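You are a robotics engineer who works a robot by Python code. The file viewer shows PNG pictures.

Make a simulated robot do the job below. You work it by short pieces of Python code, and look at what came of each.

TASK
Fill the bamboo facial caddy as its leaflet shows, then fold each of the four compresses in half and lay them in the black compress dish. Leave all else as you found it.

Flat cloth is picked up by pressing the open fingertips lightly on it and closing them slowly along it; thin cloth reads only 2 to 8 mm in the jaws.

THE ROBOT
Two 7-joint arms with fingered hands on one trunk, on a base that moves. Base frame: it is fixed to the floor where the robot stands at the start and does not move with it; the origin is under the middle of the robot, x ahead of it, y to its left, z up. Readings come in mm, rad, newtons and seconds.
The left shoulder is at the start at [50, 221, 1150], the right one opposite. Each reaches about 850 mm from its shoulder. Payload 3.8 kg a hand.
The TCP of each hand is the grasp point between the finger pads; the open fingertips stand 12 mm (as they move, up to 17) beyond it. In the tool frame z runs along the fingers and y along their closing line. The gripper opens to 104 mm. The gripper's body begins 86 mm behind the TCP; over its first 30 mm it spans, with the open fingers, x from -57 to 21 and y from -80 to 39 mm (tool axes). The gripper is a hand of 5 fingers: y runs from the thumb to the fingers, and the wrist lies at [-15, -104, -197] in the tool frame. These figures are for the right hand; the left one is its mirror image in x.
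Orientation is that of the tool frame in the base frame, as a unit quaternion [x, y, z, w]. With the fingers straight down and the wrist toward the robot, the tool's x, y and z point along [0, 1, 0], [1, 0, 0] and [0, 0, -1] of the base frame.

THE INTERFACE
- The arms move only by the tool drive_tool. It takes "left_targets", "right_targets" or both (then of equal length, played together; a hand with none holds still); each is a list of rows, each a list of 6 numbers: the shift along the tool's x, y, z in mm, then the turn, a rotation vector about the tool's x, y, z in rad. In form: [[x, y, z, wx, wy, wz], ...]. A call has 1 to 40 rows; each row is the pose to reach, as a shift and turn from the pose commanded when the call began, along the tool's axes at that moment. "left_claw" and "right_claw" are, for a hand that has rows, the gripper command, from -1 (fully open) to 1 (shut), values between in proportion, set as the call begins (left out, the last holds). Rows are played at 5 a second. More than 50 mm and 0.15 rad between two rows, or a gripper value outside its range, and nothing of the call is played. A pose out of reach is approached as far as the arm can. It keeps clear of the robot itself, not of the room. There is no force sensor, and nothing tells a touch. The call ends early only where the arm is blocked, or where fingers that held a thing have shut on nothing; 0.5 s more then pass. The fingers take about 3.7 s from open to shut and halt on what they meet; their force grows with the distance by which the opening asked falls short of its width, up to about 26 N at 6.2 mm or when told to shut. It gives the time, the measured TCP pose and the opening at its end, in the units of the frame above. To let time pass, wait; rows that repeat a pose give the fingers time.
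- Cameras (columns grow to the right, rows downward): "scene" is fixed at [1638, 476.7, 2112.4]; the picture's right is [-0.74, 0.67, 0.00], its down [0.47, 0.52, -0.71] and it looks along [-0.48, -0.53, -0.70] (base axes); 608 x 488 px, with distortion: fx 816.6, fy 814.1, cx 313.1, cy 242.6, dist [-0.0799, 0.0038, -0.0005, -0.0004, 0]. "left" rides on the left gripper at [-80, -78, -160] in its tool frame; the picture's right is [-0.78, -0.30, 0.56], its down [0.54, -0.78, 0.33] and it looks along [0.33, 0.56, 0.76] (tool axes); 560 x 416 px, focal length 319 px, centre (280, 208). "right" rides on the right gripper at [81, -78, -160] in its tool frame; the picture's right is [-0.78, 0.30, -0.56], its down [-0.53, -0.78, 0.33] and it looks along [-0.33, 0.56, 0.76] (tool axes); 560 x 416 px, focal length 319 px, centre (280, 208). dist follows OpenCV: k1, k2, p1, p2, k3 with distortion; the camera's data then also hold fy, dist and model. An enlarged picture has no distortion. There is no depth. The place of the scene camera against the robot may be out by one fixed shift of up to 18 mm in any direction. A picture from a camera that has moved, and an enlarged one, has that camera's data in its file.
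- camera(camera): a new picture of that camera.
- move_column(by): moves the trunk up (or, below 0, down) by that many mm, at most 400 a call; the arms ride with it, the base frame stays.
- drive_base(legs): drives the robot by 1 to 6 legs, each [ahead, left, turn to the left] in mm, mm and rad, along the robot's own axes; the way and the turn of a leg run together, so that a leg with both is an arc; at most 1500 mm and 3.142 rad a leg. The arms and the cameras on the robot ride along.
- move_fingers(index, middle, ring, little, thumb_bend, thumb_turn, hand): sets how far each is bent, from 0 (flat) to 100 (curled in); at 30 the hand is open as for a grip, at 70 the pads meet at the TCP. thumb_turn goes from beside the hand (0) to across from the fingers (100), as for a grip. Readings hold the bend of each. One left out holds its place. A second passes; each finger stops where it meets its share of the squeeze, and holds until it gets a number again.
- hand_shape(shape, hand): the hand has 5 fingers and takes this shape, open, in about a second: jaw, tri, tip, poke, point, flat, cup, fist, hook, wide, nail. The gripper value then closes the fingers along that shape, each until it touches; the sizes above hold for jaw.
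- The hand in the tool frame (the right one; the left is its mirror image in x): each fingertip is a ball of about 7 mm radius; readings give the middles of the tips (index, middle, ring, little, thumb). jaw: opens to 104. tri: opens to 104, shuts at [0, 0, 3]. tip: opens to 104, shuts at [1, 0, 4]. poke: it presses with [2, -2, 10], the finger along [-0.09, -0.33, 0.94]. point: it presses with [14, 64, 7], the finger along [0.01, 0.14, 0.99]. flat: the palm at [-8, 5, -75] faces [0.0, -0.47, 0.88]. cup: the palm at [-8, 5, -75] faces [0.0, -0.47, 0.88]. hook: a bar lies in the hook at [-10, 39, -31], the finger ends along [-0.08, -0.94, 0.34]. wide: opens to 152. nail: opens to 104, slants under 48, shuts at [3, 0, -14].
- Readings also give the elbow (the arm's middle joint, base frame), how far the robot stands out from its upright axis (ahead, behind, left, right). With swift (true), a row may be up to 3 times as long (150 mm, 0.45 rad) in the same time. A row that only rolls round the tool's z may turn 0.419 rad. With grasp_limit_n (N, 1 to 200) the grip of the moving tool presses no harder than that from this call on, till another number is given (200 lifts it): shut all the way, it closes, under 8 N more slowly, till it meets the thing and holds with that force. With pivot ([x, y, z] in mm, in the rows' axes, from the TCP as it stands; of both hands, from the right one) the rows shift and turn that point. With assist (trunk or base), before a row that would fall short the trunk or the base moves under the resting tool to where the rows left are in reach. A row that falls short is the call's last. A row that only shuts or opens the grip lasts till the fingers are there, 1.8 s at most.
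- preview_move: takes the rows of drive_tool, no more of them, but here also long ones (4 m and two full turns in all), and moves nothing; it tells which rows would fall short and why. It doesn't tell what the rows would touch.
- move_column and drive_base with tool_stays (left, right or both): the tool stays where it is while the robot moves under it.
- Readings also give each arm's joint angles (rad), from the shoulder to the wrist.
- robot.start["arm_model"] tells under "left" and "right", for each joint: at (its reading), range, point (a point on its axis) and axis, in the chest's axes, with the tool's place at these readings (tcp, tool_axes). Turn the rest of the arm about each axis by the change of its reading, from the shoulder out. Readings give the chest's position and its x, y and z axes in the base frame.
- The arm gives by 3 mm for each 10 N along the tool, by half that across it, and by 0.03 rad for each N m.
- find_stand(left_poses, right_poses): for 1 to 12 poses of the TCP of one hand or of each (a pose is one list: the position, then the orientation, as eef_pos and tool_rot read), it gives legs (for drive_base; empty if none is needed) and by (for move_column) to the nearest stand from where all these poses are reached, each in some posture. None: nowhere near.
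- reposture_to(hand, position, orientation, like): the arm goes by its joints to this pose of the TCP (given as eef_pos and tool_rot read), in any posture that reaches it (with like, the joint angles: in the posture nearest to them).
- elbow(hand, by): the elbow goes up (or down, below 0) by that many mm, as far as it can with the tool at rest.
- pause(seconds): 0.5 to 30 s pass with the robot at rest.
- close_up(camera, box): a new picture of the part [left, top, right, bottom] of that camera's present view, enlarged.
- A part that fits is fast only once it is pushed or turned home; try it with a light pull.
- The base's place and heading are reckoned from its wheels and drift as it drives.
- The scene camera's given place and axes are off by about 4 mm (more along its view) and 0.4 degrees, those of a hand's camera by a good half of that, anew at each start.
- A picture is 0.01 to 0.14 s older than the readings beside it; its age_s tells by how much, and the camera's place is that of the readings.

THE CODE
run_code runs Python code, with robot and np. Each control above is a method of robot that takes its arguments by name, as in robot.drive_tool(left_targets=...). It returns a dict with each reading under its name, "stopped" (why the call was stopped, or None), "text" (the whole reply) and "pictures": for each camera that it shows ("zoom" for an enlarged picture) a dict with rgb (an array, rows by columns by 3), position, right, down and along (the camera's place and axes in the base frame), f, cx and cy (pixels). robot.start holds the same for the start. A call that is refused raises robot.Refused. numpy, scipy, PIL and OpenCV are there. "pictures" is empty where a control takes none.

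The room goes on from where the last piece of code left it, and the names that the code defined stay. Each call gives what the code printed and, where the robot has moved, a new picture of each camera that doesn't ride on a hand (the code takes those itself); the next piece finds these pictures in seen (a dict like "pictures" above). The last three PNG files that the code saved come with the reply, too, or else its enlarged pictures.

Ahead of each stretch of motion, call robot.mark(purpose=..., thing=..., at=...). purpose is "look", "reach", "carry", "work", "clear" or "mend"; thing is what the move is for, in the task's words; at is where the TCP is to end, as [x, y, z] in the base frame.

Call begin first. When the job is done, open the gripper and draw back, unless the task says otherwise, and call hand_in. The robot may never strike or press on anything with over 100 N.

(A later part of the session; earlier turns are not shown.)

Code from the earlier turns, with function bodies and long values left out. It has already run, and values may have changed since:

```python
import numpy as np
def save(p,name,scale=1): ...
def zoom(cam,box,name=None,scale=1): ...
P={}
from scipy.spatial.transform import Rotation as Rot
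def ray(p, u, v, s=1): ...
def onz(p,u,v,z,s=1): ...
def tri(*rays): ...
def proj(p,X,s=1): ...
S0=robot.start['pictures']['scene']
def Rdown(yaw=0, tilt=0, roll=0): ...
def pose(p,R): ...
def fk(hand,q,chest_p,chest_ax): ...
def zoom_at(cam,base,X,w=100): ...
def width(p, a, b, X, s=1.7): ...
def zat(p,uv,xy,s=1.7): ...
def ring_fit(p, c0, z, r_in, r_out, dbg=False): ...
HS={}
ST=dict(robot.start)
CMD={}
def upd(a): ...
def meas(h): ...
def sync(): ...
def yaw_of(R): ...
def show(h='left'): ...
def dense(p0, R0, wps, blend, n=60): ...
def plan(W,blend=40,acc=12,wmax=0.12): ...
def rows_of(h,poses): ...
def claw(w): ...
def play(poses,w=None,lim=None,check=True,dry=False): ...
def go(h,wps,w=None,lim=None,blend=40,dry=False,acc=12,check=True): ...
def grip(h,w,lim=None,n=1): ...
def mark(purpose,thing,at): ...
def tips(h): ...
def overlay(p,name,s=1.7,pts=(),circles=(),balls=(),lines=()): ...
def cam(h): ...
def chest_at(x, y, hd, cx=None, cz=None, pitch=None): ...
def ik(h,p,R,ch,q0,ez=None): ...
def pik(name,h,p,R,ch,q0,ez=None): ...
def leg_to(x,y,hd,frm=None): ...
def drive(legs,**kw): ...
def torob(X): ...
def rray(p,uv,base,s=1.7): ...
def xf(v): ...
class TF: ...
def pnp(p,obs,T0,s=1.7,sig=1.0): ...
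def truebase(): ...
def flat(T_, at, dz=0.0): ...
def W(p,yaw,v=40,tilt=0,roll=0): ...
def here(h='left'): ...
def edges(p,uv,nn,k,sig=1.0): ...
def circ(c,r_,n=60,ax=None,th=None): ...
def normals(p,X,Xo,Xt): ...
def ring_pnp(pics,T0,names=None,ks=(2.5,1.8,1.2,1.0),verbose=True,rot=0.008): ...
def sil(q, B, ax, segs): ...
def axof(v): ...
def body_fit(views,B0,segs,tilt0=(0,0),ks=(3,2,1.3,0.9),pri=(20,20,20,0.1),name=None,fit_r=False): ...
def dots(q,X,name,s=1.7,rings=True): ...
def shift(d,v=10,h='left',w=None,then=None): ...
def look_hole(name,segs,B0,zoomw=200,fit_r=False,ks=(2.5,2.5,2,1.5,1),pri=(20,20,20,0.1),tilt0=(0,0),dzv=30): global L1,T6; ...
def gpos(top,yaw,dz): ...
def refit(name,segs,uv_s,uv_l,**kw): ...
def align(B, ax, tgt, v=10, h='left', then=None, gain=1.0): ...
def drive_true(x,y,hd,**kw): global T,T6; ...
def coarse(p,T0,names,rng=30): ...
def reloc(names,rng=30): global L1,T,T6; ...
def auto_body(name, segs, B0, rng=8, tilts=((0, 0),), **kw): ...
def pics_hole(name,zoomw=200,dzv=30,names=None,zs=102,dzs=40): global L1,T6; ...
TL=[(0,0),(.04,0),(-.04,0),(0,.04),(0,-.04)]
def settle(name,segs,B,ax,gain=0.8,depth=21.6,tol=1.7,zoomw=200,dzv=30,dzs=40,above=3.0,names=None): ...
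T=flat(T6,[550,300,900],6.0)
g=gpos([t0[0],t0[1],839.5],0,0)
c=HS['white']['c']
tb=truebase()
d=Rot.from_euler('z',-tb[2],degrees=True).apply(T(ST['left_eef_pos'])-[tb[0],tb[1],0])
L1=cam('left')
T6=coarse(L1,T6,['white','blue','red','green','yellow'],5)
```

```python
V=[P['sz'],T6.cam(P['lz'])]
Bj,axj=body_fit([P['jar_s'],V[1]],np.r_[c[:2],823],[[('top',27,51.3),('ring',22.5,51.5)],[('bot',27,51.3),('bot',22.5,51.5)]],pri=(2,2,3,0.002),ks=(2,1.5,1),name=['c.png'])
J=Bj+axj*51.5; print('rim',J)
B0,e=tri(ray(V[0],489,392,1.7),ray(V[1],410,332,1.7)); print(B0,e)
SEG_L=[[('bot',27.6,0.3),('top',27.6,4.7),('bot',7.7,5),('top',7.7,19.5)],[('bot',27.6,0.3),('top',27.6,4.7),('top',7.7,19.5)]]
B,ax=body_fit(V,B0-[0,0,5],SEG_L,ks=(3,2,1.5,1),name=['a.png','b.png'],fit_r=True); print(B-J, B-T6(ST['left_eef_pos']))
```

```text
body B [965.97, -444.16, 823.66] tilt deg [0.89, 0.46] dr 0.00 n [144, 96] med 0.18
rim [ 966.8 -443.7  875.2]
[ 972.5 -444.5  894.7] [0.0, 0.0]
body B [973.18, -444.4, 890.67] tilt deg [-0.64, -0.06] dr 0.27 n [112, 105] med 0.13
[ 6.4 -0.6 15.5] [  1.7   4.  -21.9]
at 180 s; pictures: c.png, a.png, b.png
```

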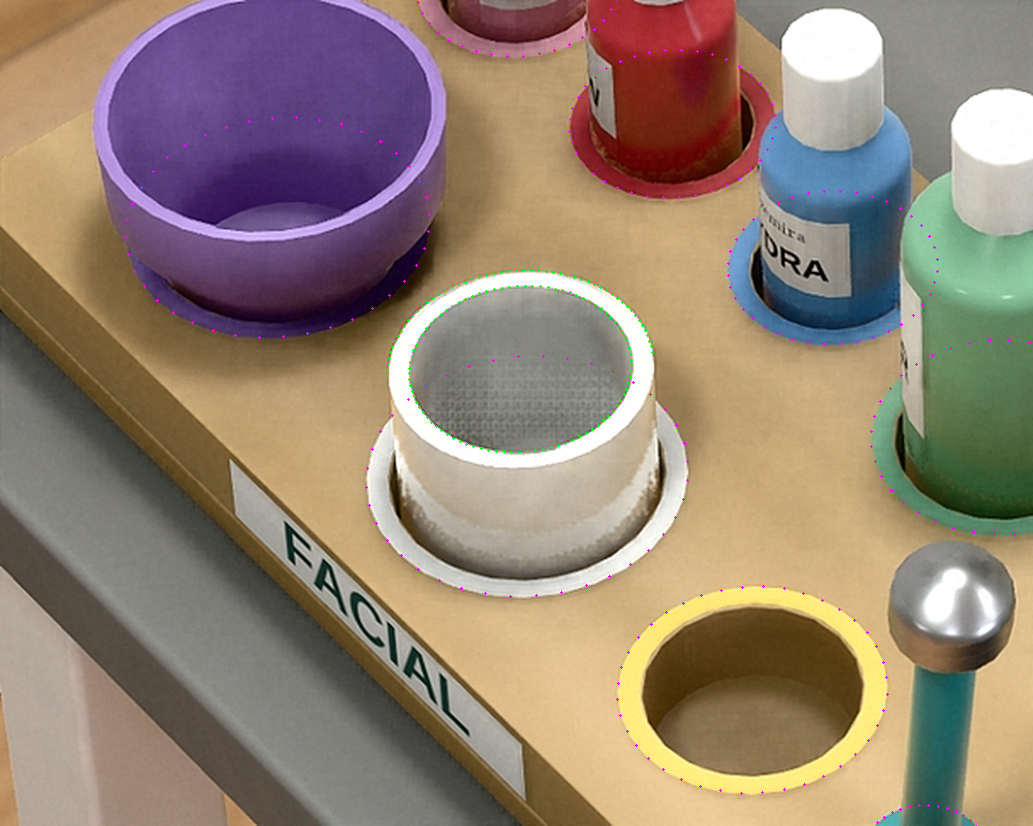

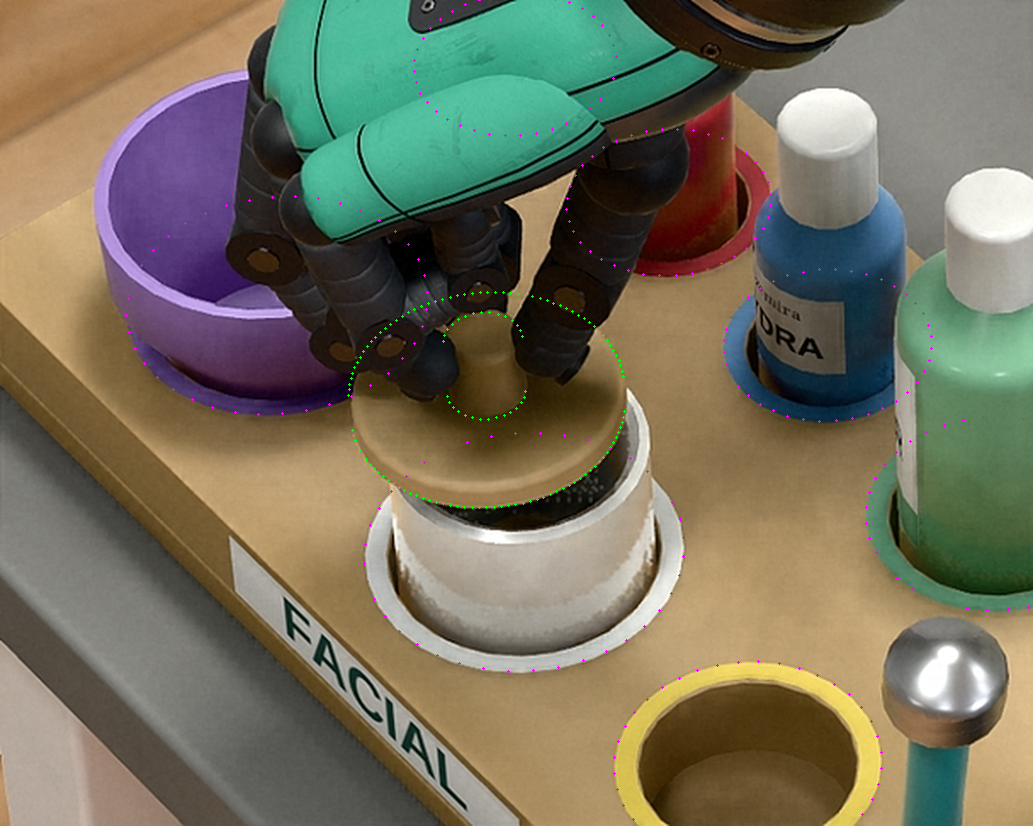

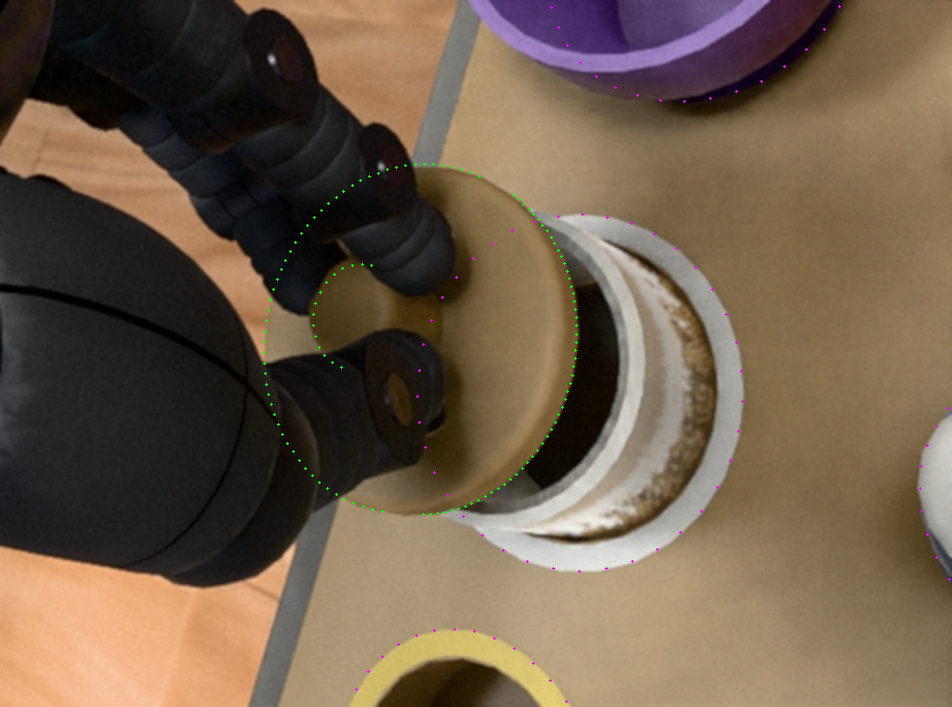

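```python
shift(J+[0,0,10.5]-B,v=8)
pics_hole('white',zoomw=240,dzv=35,dzs=40)
SEG_L=[[('bot',27.8,0.3),('top',27.8,4.7),('bot',7.9,5),('top',7.9,19.5)],[('bot',27.8,0.3),('top',27.8,4.7),('top',7.9,19.5)]]
B,ax=body_fit([P['sz'],T6.cam(P['lz'])],J+[0,0,11],SEG_L,ks=(2,1.5,1),name=['a.png','b.png']); d=B-J; print(d)
if np.linalg.norm(d[:2])<1.5:
    shift([-d[0]*.8,-d[1]*.8,-1.5],v=6,then=[0,0,-(d[2]-1.5+0.5)]); show(); print('meas-cmd',T.R@(meas('left')[0]-CMD['left'][0]))
    pics_hole('white',zoomw=240,dzv=35,dzs=40)
    B,ax=body_fit([P['sz'],T6.cam(P['lz'])],J+[0,0,0.5],SEG_L,ks=(2,1.5,1),name=['c.png','b.png']); print(B-J)
```

```text
ring pnp n 307 med mm 0.09 d [0.5 0.1 0. ] [0.0, 0.07, 0.14]
body B [966.78, -443.26, 885.09] tilt deg [-0.8, -0.38] dr 0.00 n [112, 97] med 0.20
[0.  0.5 9.9]
left t 181.6 p [ 983.4 -407.5  892.3] yaw -46.4 z-axis [0.003, 0.003, -1.0] w 3.8 elbow [684.1, -128.0, 1211.1] q [0.927, 1.398, -1.286, 0.974, 1.737, -0.534, -0.051] stopped None
meas-cmd [ 1.4 -0.1 -0.2]
ring pnp n 290 med mm 0.1 d [ 0.2  0.  -0. ] [-0.02, 0.0, 0.01]
body B [966.72, -444.12, 875.41] tilt deg [-0.36, 0.82] dr 0.00 n [118, 108] med 0.14
[-0.1 -0.4  0.3]
at 182 s; pictures: scene, a.png, c.png, b.png
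```

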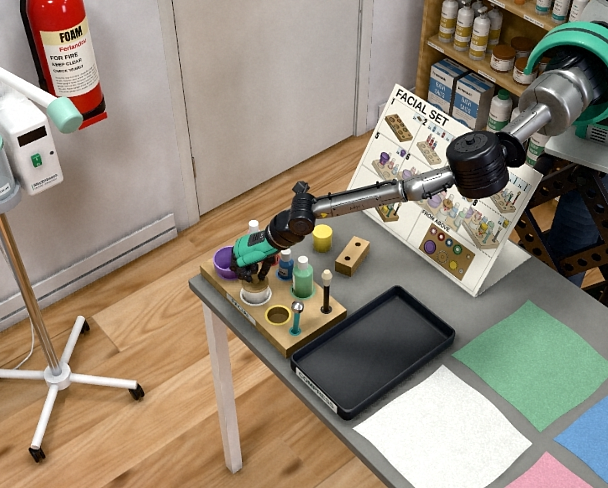

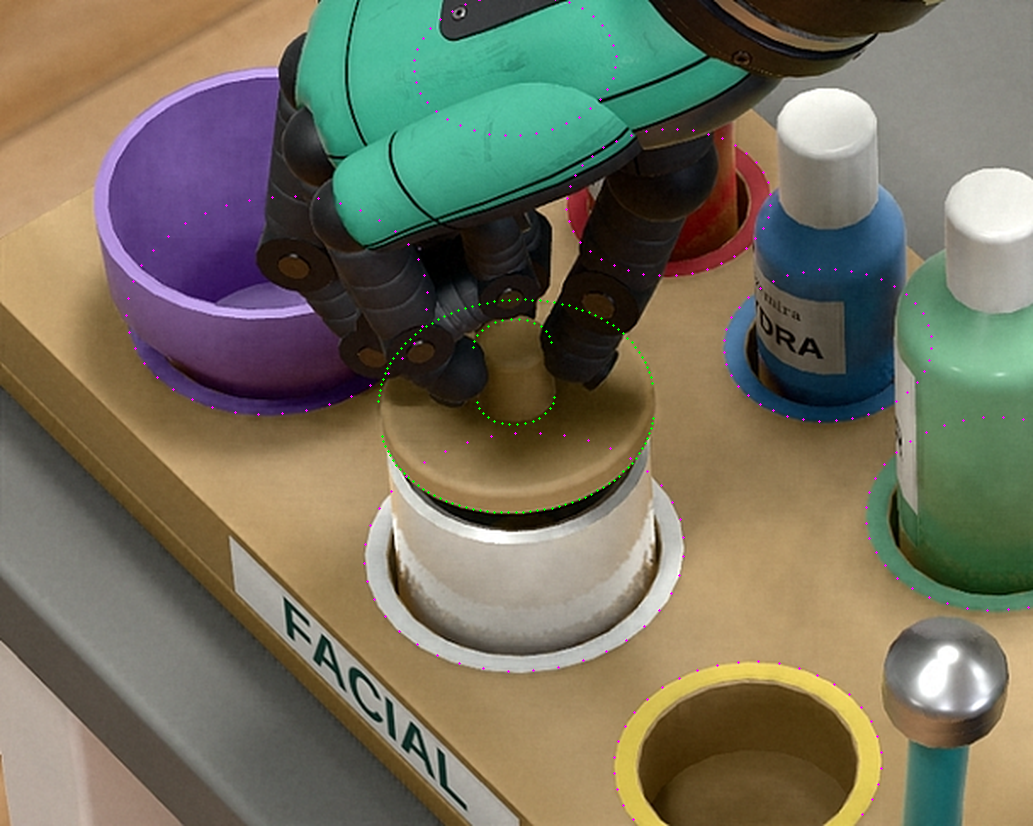

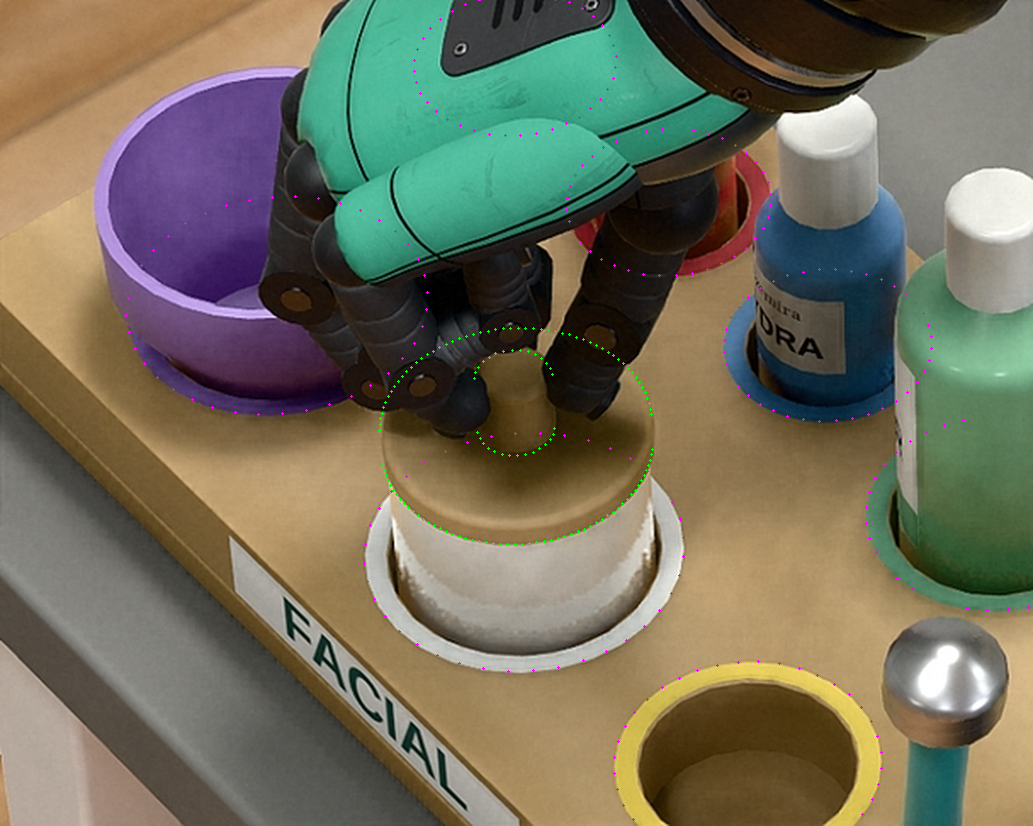

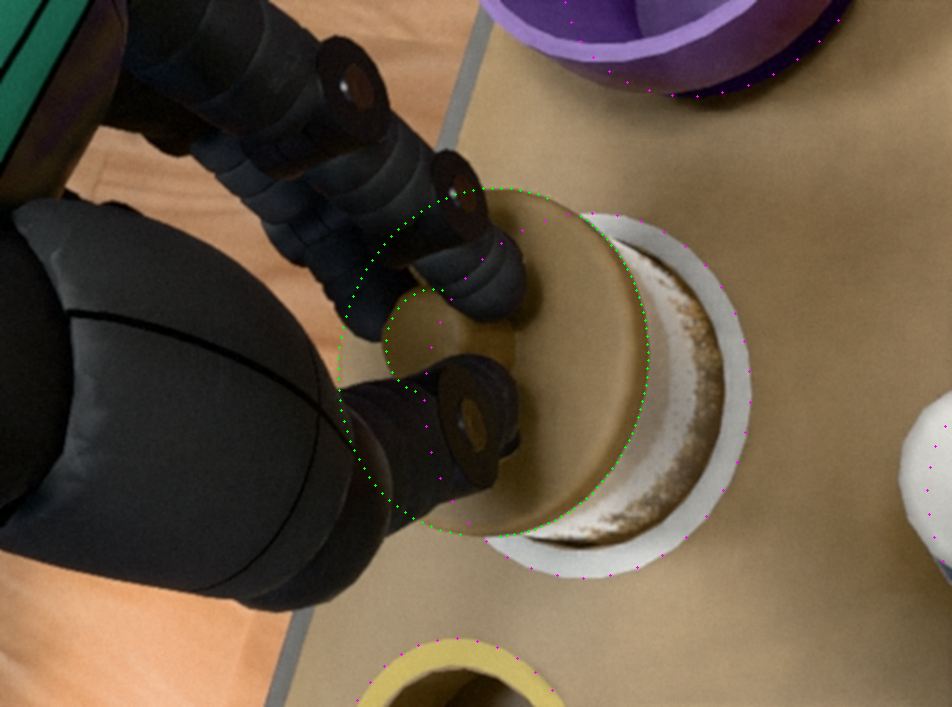

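```python
print('roller head',zat(P['sz'],(945,683),HS['teal']['c']))
tp=np.array(ST['left_eef_pos']); T=flat(T6,tp,6.0)
mark('clear','wooden lid',tp+[0,0,90])
grip('left',36)
po=np.array([747.8,-478.4,858.4])
mark('reach','yellow pot',T.inv()(po))
p_,_=here()
go('left',[W([p_[0],p_[1],990],-50,25),W(po+[20,0,130],-52),W(po+[0.5,-2,36],-52,25)],w=None,blend=40,dry=True)
pl=plan({'left':[W([p_[0],p_[1],990],-50,25),W(po+[20,0,130],-52),W(po+[0.5,-2,36],-52,25)]},blend=40)
play(pl,w=64); show()
L1=cam('left'); P['lz']=zoom_at('left',T.cam(L1),po-[0,0,15],220)
overlay(T.cam(P['lz']),'b.png',circles=[(po,22),(np.r_[po[:2],813],21)],balls=[(T(t),7) for t in tips('left')])
P['sz']=zoom_at('scene',S0,[940,-390,880],130); save(P['sz'],'a.png',1.7)
```

```text
roller head [ 967.3 -310.   916.4]
14 rows every row is in reach
left fingertips at the last pose, as now bent (base frame): [[780.0, -479.0, 883.0], [794.0, -468.0, 883.0], [785.0, -434.0, 943.0], [792.0, -425.0, 949.0], [753.0, -435.0, 883.0]]
left t 186.7 p [ 769.9 -454.3  887.3] yaw -48.3 z-axis [-0.001, 0.004, -1.0] w 66.2 elbow [679.0, -81.0, 1245.1] q [0.922, 1.602, -1.388, 1.874, 0.749, -0.682, 1.166] stopped None
at 187 s; pictures: scene, b.png, a.png
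```

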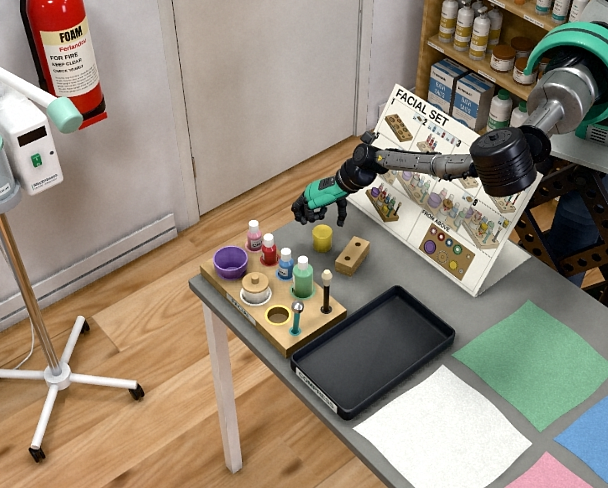

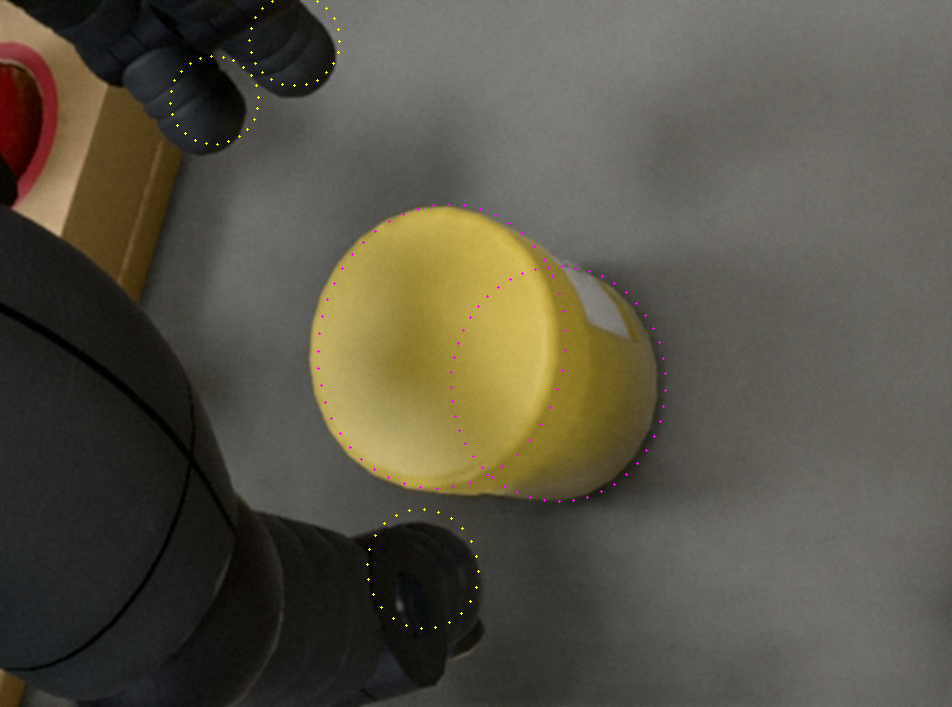

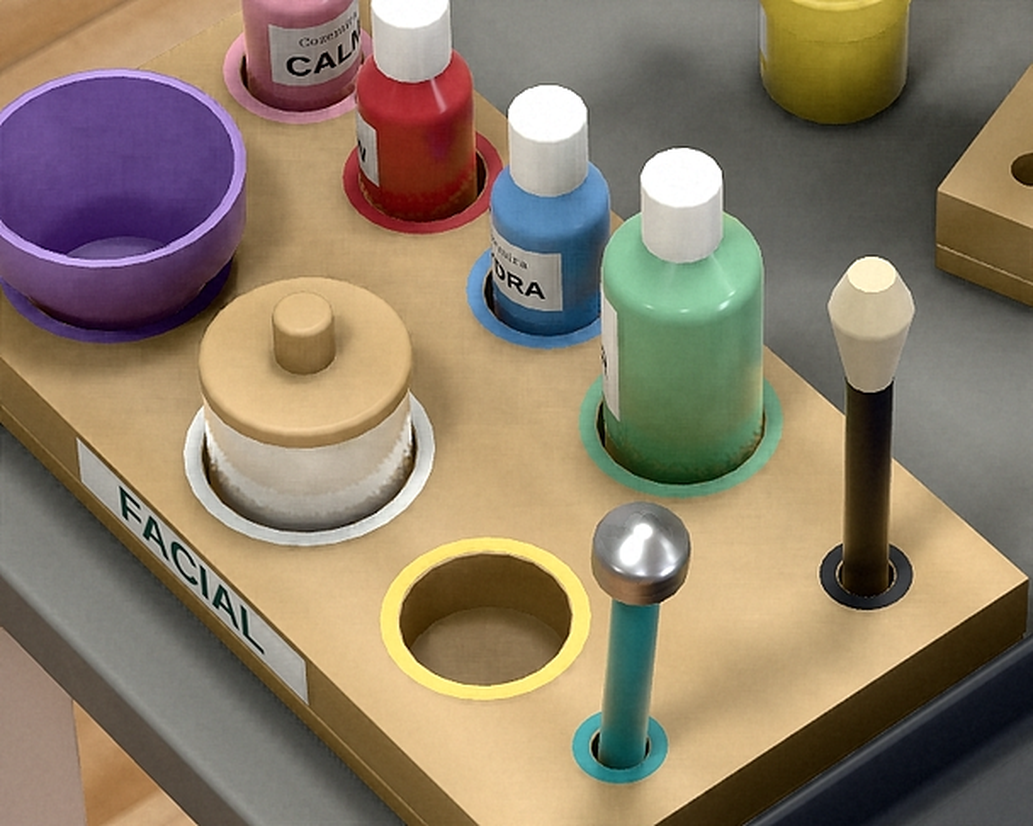

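```python
q=T.cam(P['lz'])
Bp,axp=body_fit([q],[749,-478.4,814],[('top',22,45.2),('bot',21,0.3),('side',21,2,28)],pri=(10,10,1,0.002),name=['b.png'])
top=Bp+axp*45.4; print(top)
g=np.array([top[0],top[1],857.0])-Rdown(-52)@np.array([1.0,-2.0,0])
go('left',[W(g,-52,13)]); grip('left',0,lim=12); show(); print(ST['left_fingertips'])
c=HS['yellow']['c']
mark('carry','yellow pot',T.inv()(c+[0,0,24]))
go('left',[W([g[0],g[1],1010],-52,28),W([c[0]-2,c[1]-4,1010],-45),W([c[0],c[1]-2,975],-45,20)],blend=[55,25]); show()
L1=cam('left'); T6=ring_pnp([L1],T6); save(L1,'c.png',1.7)
P['lz']=zoom_at('left',T6.cam(L1),[975,-320,900],220); save(P['lz'],'b.png',1.7)
P['sz']=zoom_at('scene',S0,[970,-340,915],130); save(P['sz'],'a.png',1.7)
```

```text
body B [749.04, -478.19, 813.65] tilt deg [-0.0, 0.39] dr -0.00 n [118] med 0.07
[ 749.  -477.9  859. ]
left t 189.8 p [ 770.4 -454.1  850.2] yaw -48.3 z-axis [0.0, 0.004, -1.0] w 37.4 elbow [681.0, -93.8, 1230.1] q [0.869, 1.534, -1.421, 1.799, 0.646, -0.627, 1.253] stopped None
[[-8.4, 23.4, 3.8], [8.0, 24.0, 3.6], [24.6, -6.9, -59.7], [35.4, -8.3, -65.9], [0.4, -27.8, 3.0]]
left t 193.2 p [ 984.5 -331.4  967.9] yaw -41.6 z-axis [0.004, -0.0, -1.0] w 35.7 elbow [671.2, -55.1, 1267.2] q [1.038, 1.714, -1.377, 1.26, 1.723, -0.588, 0.072] stopped None
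ring pnp n 351 med mm 0.13 d [-1.9  0.9 -0.9] [-0.01, -0.17, -0.17]
at 193 s; pictures: scene, c.png, b.png, a.png
```

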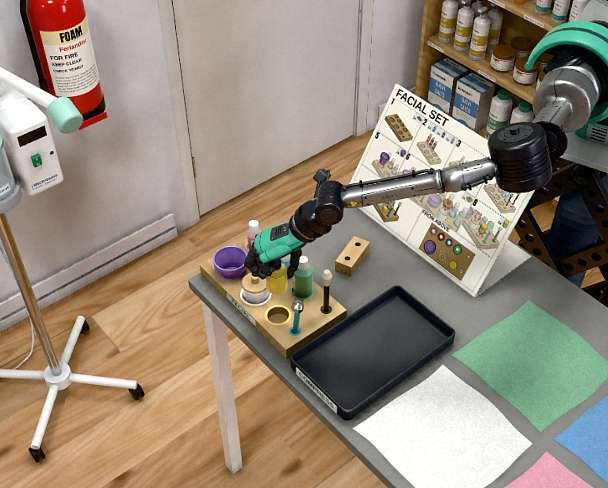

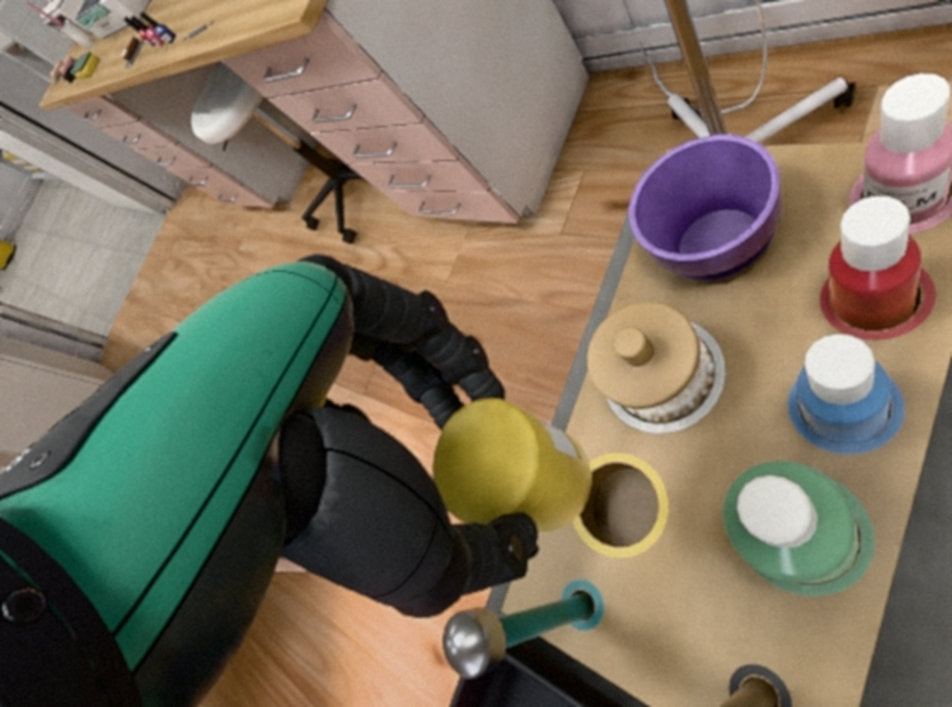

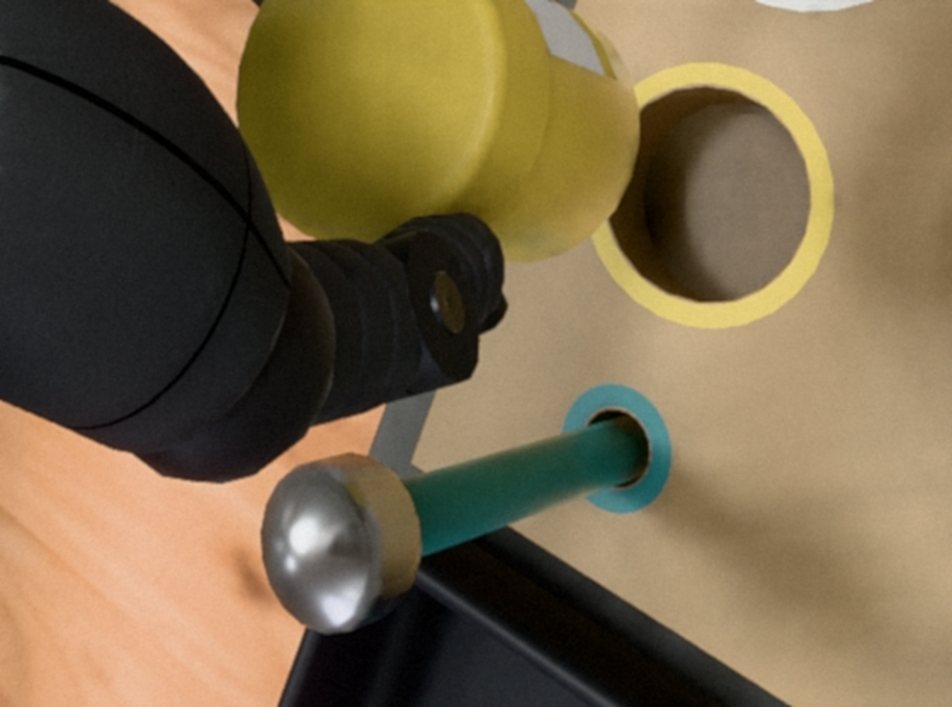

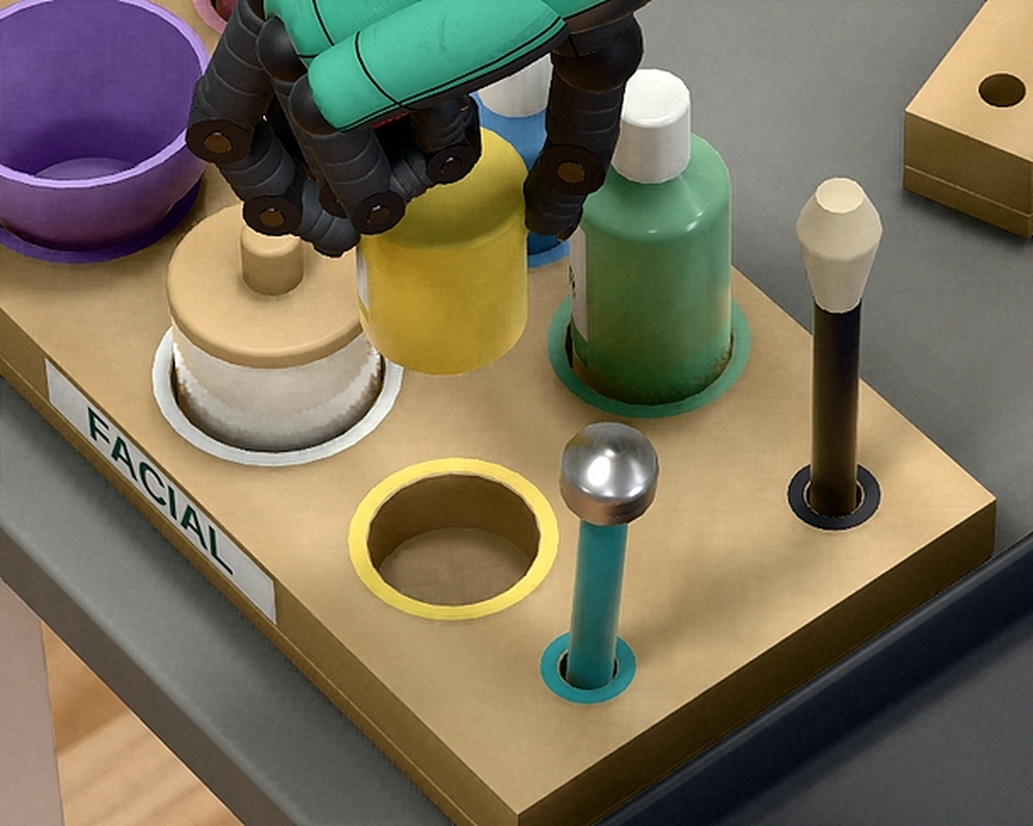

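```python
hd,e=tri(ray(P['sz'],609,477,1.7),ray(T6.cam(P['lz']),345,543,1.7)); print('roller head',hd,e)
ct=HS['teal']['c']; tl=(hd-ct)[:2]/(hd-ct)[2]
Br,axr=body_fit([P['sz'],T6.cam(P['lz'])],ct,[('side',5.9,4,62)],tilt0=tl,pri=(3,3,0.01,0.1),ks=(2,1.5,1))
go('left',[W([c[0]+0.5,c[1]-3.5,843+44+11],-45,18)]); show()
SEG_P=[[('side',21,1,28),('bot',21,0.3),('side',22,33,43),('top',22,45.1)],[('side',21,1,22),('bot',21,0.3),('top',22,45.1)]]
pics_hole('yellow',zoomw=240,dzv=15,dzs=45)
B,ax=auto_body('yellow',SEG_P,c+[0,0,10],rng=6,tilts=TL,ks=(2,1.5,1))
save(L1,'c.png',1.7)
```

```text
roller head [ 975.6 -300.2  930.4] [0.1, 0.1]
body B [975.86, -309.67, 843.0] tilt deg [-1.34, 4.98] dr -0.00 n [77, 78] med 0.13
left t 194.9 p [ 985.2 -332.8  890.9] yaw -41.6 z-axis [0.004, -0.0, -1.0] w 35.7 elbow [679.0, -83.0, 1242.0] q [0.948, 1.587, -1.482, 1.133, 1.855, -0.408, -0.012] stopped None
ring pnp n 345 med mm 0.1 d [ 0.4 -0.4  0.1] [0.08, 0.15, -0.17]
coarse body 12.9 [ 968.9 -369.9  852. ] (0.04, 0)
body B [969.4, -370.23, 852.75] tilt deg [1.67, 0.34] dr 0.00 n [124, 101] med 0.15
off [-0.46, -1.33, 9.75] in hand [ -2.1   2.3 -43.3]
at 195 s; pictures: scene, a.png, b.png, c.png
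```

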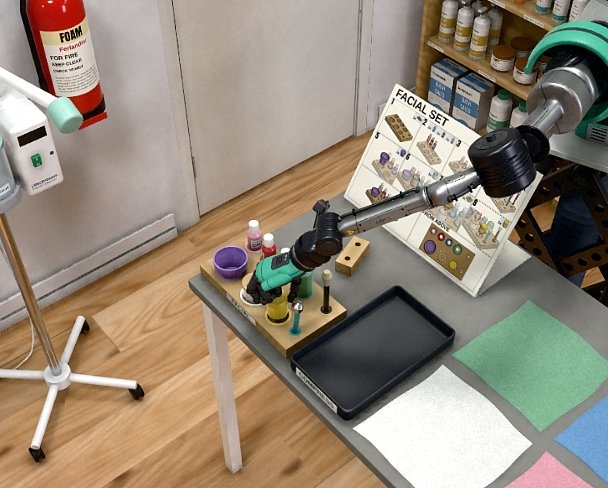

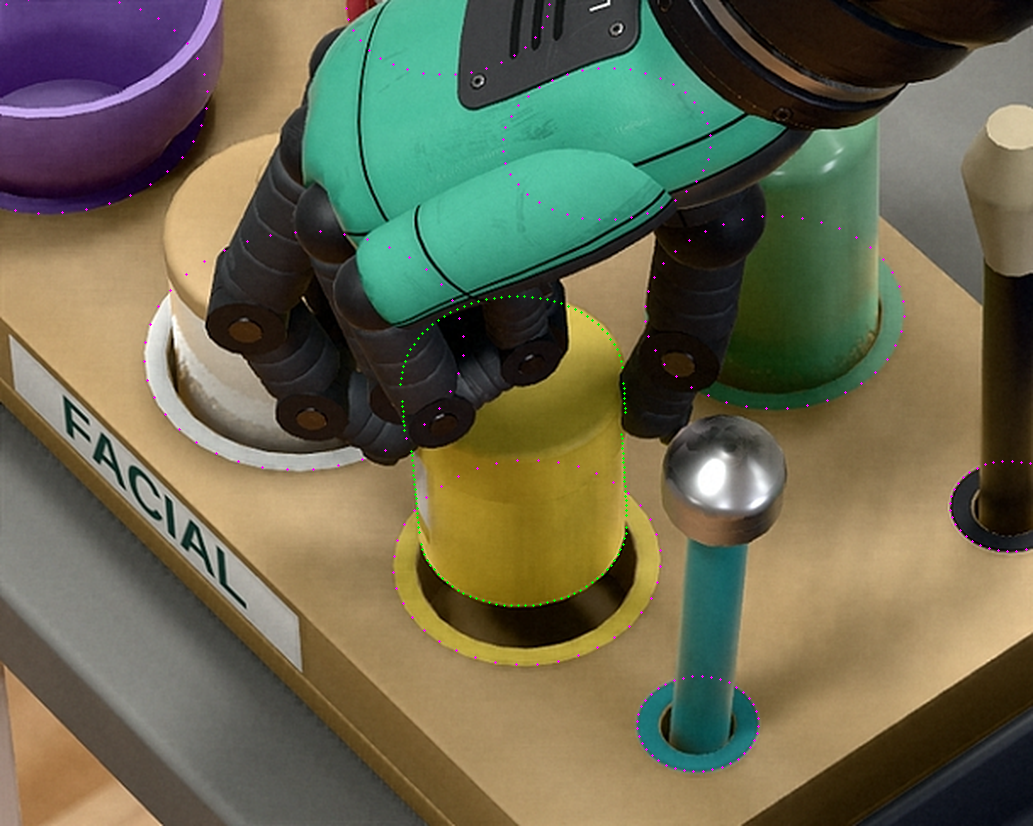

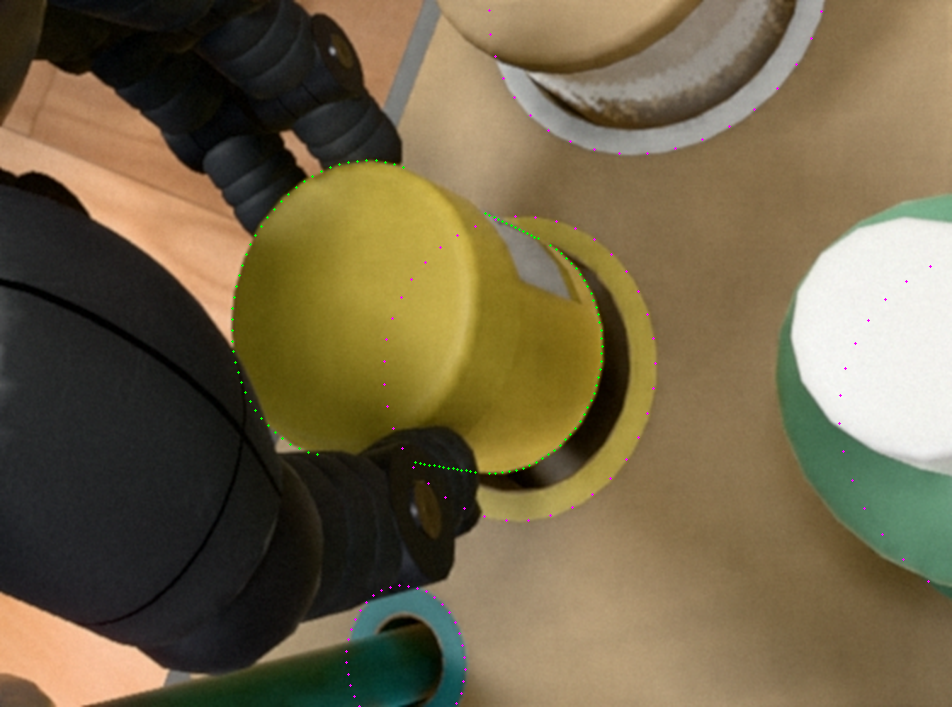

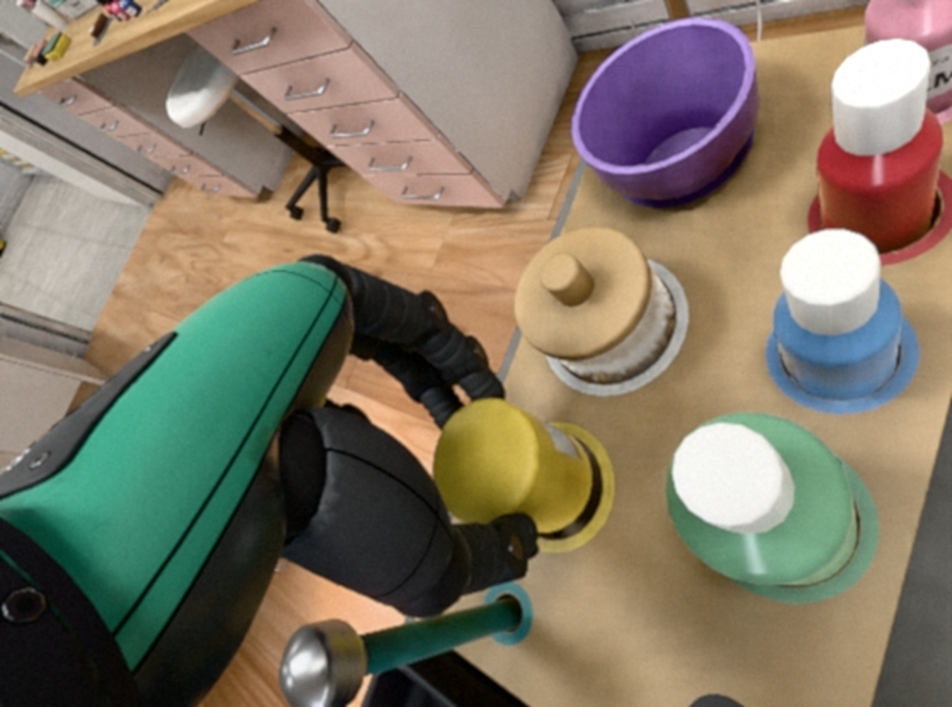

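```python
B,ax=settle('yellow',SEG_P,B,ax,gain=0.4,zoomw=240,dzv=15,dzs=45,above=3.0,tol=1.5,depth=20.2)
```

```text
ring pnp n 304 med mm 0.1 d [ 1.1 -1.2  0.2] [0.06, 0.23, 0.23]
body B [969.33, -368.28, 846.55] tilt deg [0.61, -0.68] dr 0.00 n [112, 100] med 0.17
off [-0.53, 0.62, 3.55]
left t 196.9 p [ 985.9 -332.   861.3] yaw -41.6 z-axis [0.01, 0.007, -1.0] w 35.2 elbow [680.9, -95.1, 1229.0] q [0.902, 1.525, -1.504, 1.065, 1.925, -0.349, -0.065] stopped None
meas-cmd [ 1.9 -0.5 -0.2]
at 197 s; pictures: scene, a.png, b.png, c.png
```

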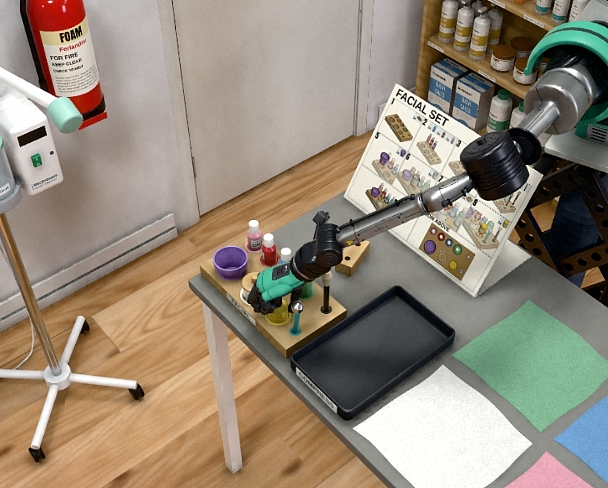

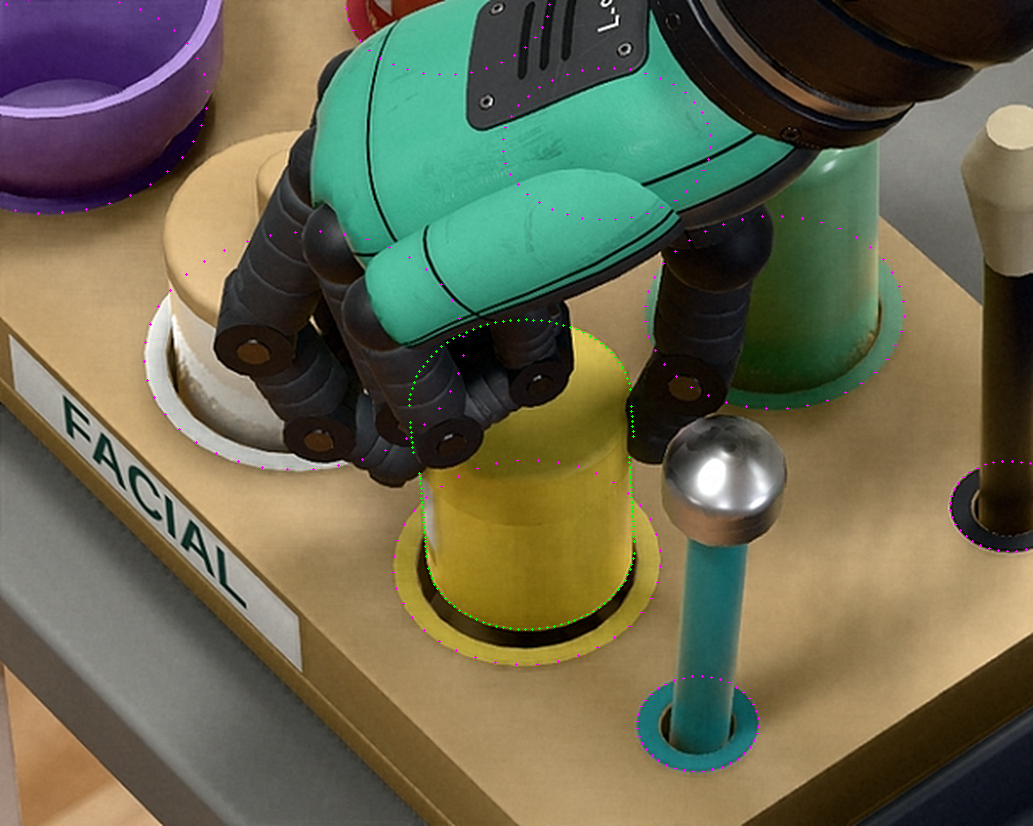

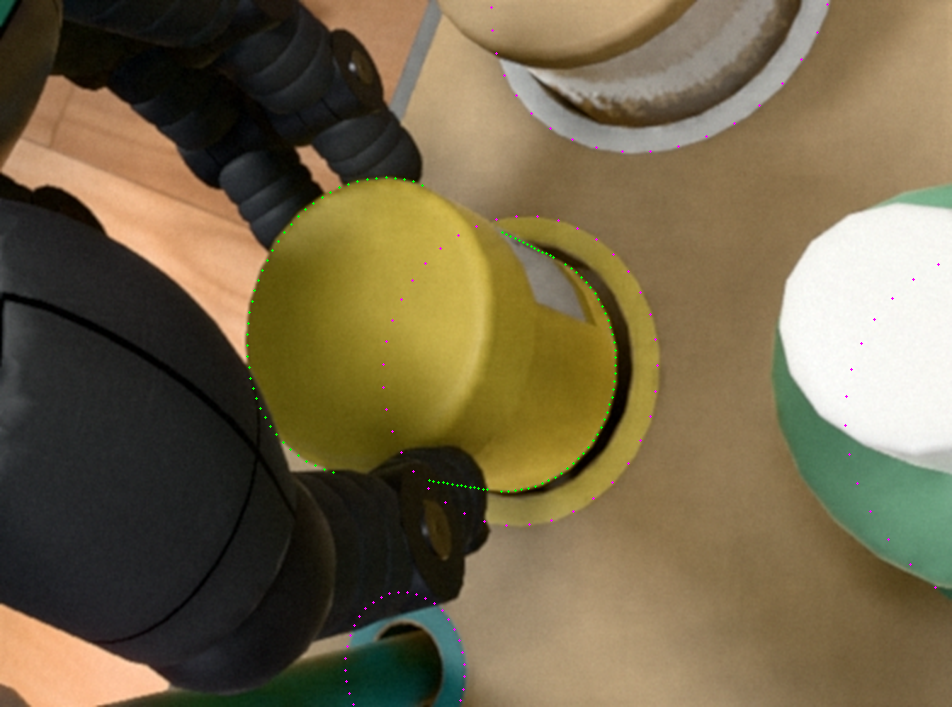

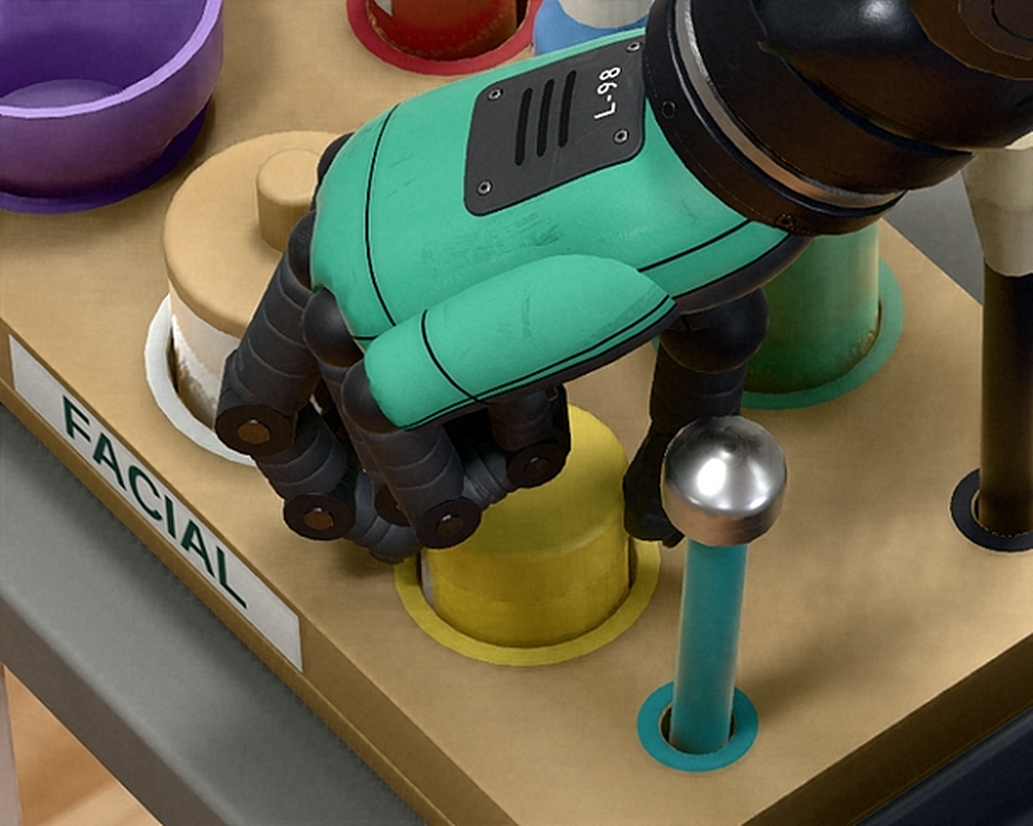

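```python
tp=np.array(ST['left_eef_pos']); T=flat(T6,tp,6.0)
mark('clear','yellow pot',tp+[0,0,110])
grip('left',56)
p_,_=here()
foot=ct+[-0.3,-1.2,-20]; axr=(hd-foot)/np.linalg.norm(hd-foot); print(np.degrees(np.arccos(axr[2])),np.linalg.norm(hd-foot))
Rl=Rot.from_rotvec(np.cross([0,0,1],axr)).as_matrix()
def WR(p,R,v): Ti=T.inv(); return (Ti(p),Ti.R@R,v)
Rg=Rl@Rdown(-45); gr=foot+axr*(110+3.5)-Rg@np.array([1.0,-2.3,0])
mark('mend','teal roller',T.inv()(gr))
go('left',[W([p_[0],p_[1],992],-45,25),WR(gr+axr*55,Rg,25),WR(gr+axr*30,Rg,15)],blend=[22,12]); show()
L1=cam('left'); T6=ring_pnp([L1],T6)
P['lz']=zoom_at('left',T6.cam(L1),[975,-305,900],200); overlay(T.cam(P['lz']),'b.png',pts=[hd],circles=[(hd,12)],balls=[(T(t),7) for t in tips('left')])
P['sz']=zoom_at('scene',S0,[970,-330,905],110); overlay(P['sz'],'a.png',pts=[hd],balls=[(T(t),7) for t in tips('left')])
```

```text
8.205964837240785 108.54659712441531
left t 201.1 p [ 988.6 -257.4  958.7] yaw -41.3 z-axis [-0.029, -0.14, -0.99] w 56.2 elbow [652.0, -15.1, 1270.0] q [1.257, 1.857, -1.709, 1.227, 2.293, -0.497, -0.452] stopped None
ring pnp n 295 med mm 0.11 d [ 0.6  2.1 -0.8] [-0.37, -0.58, 0.22]
at 201 s; pictures: scene, b.png, a.png
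```

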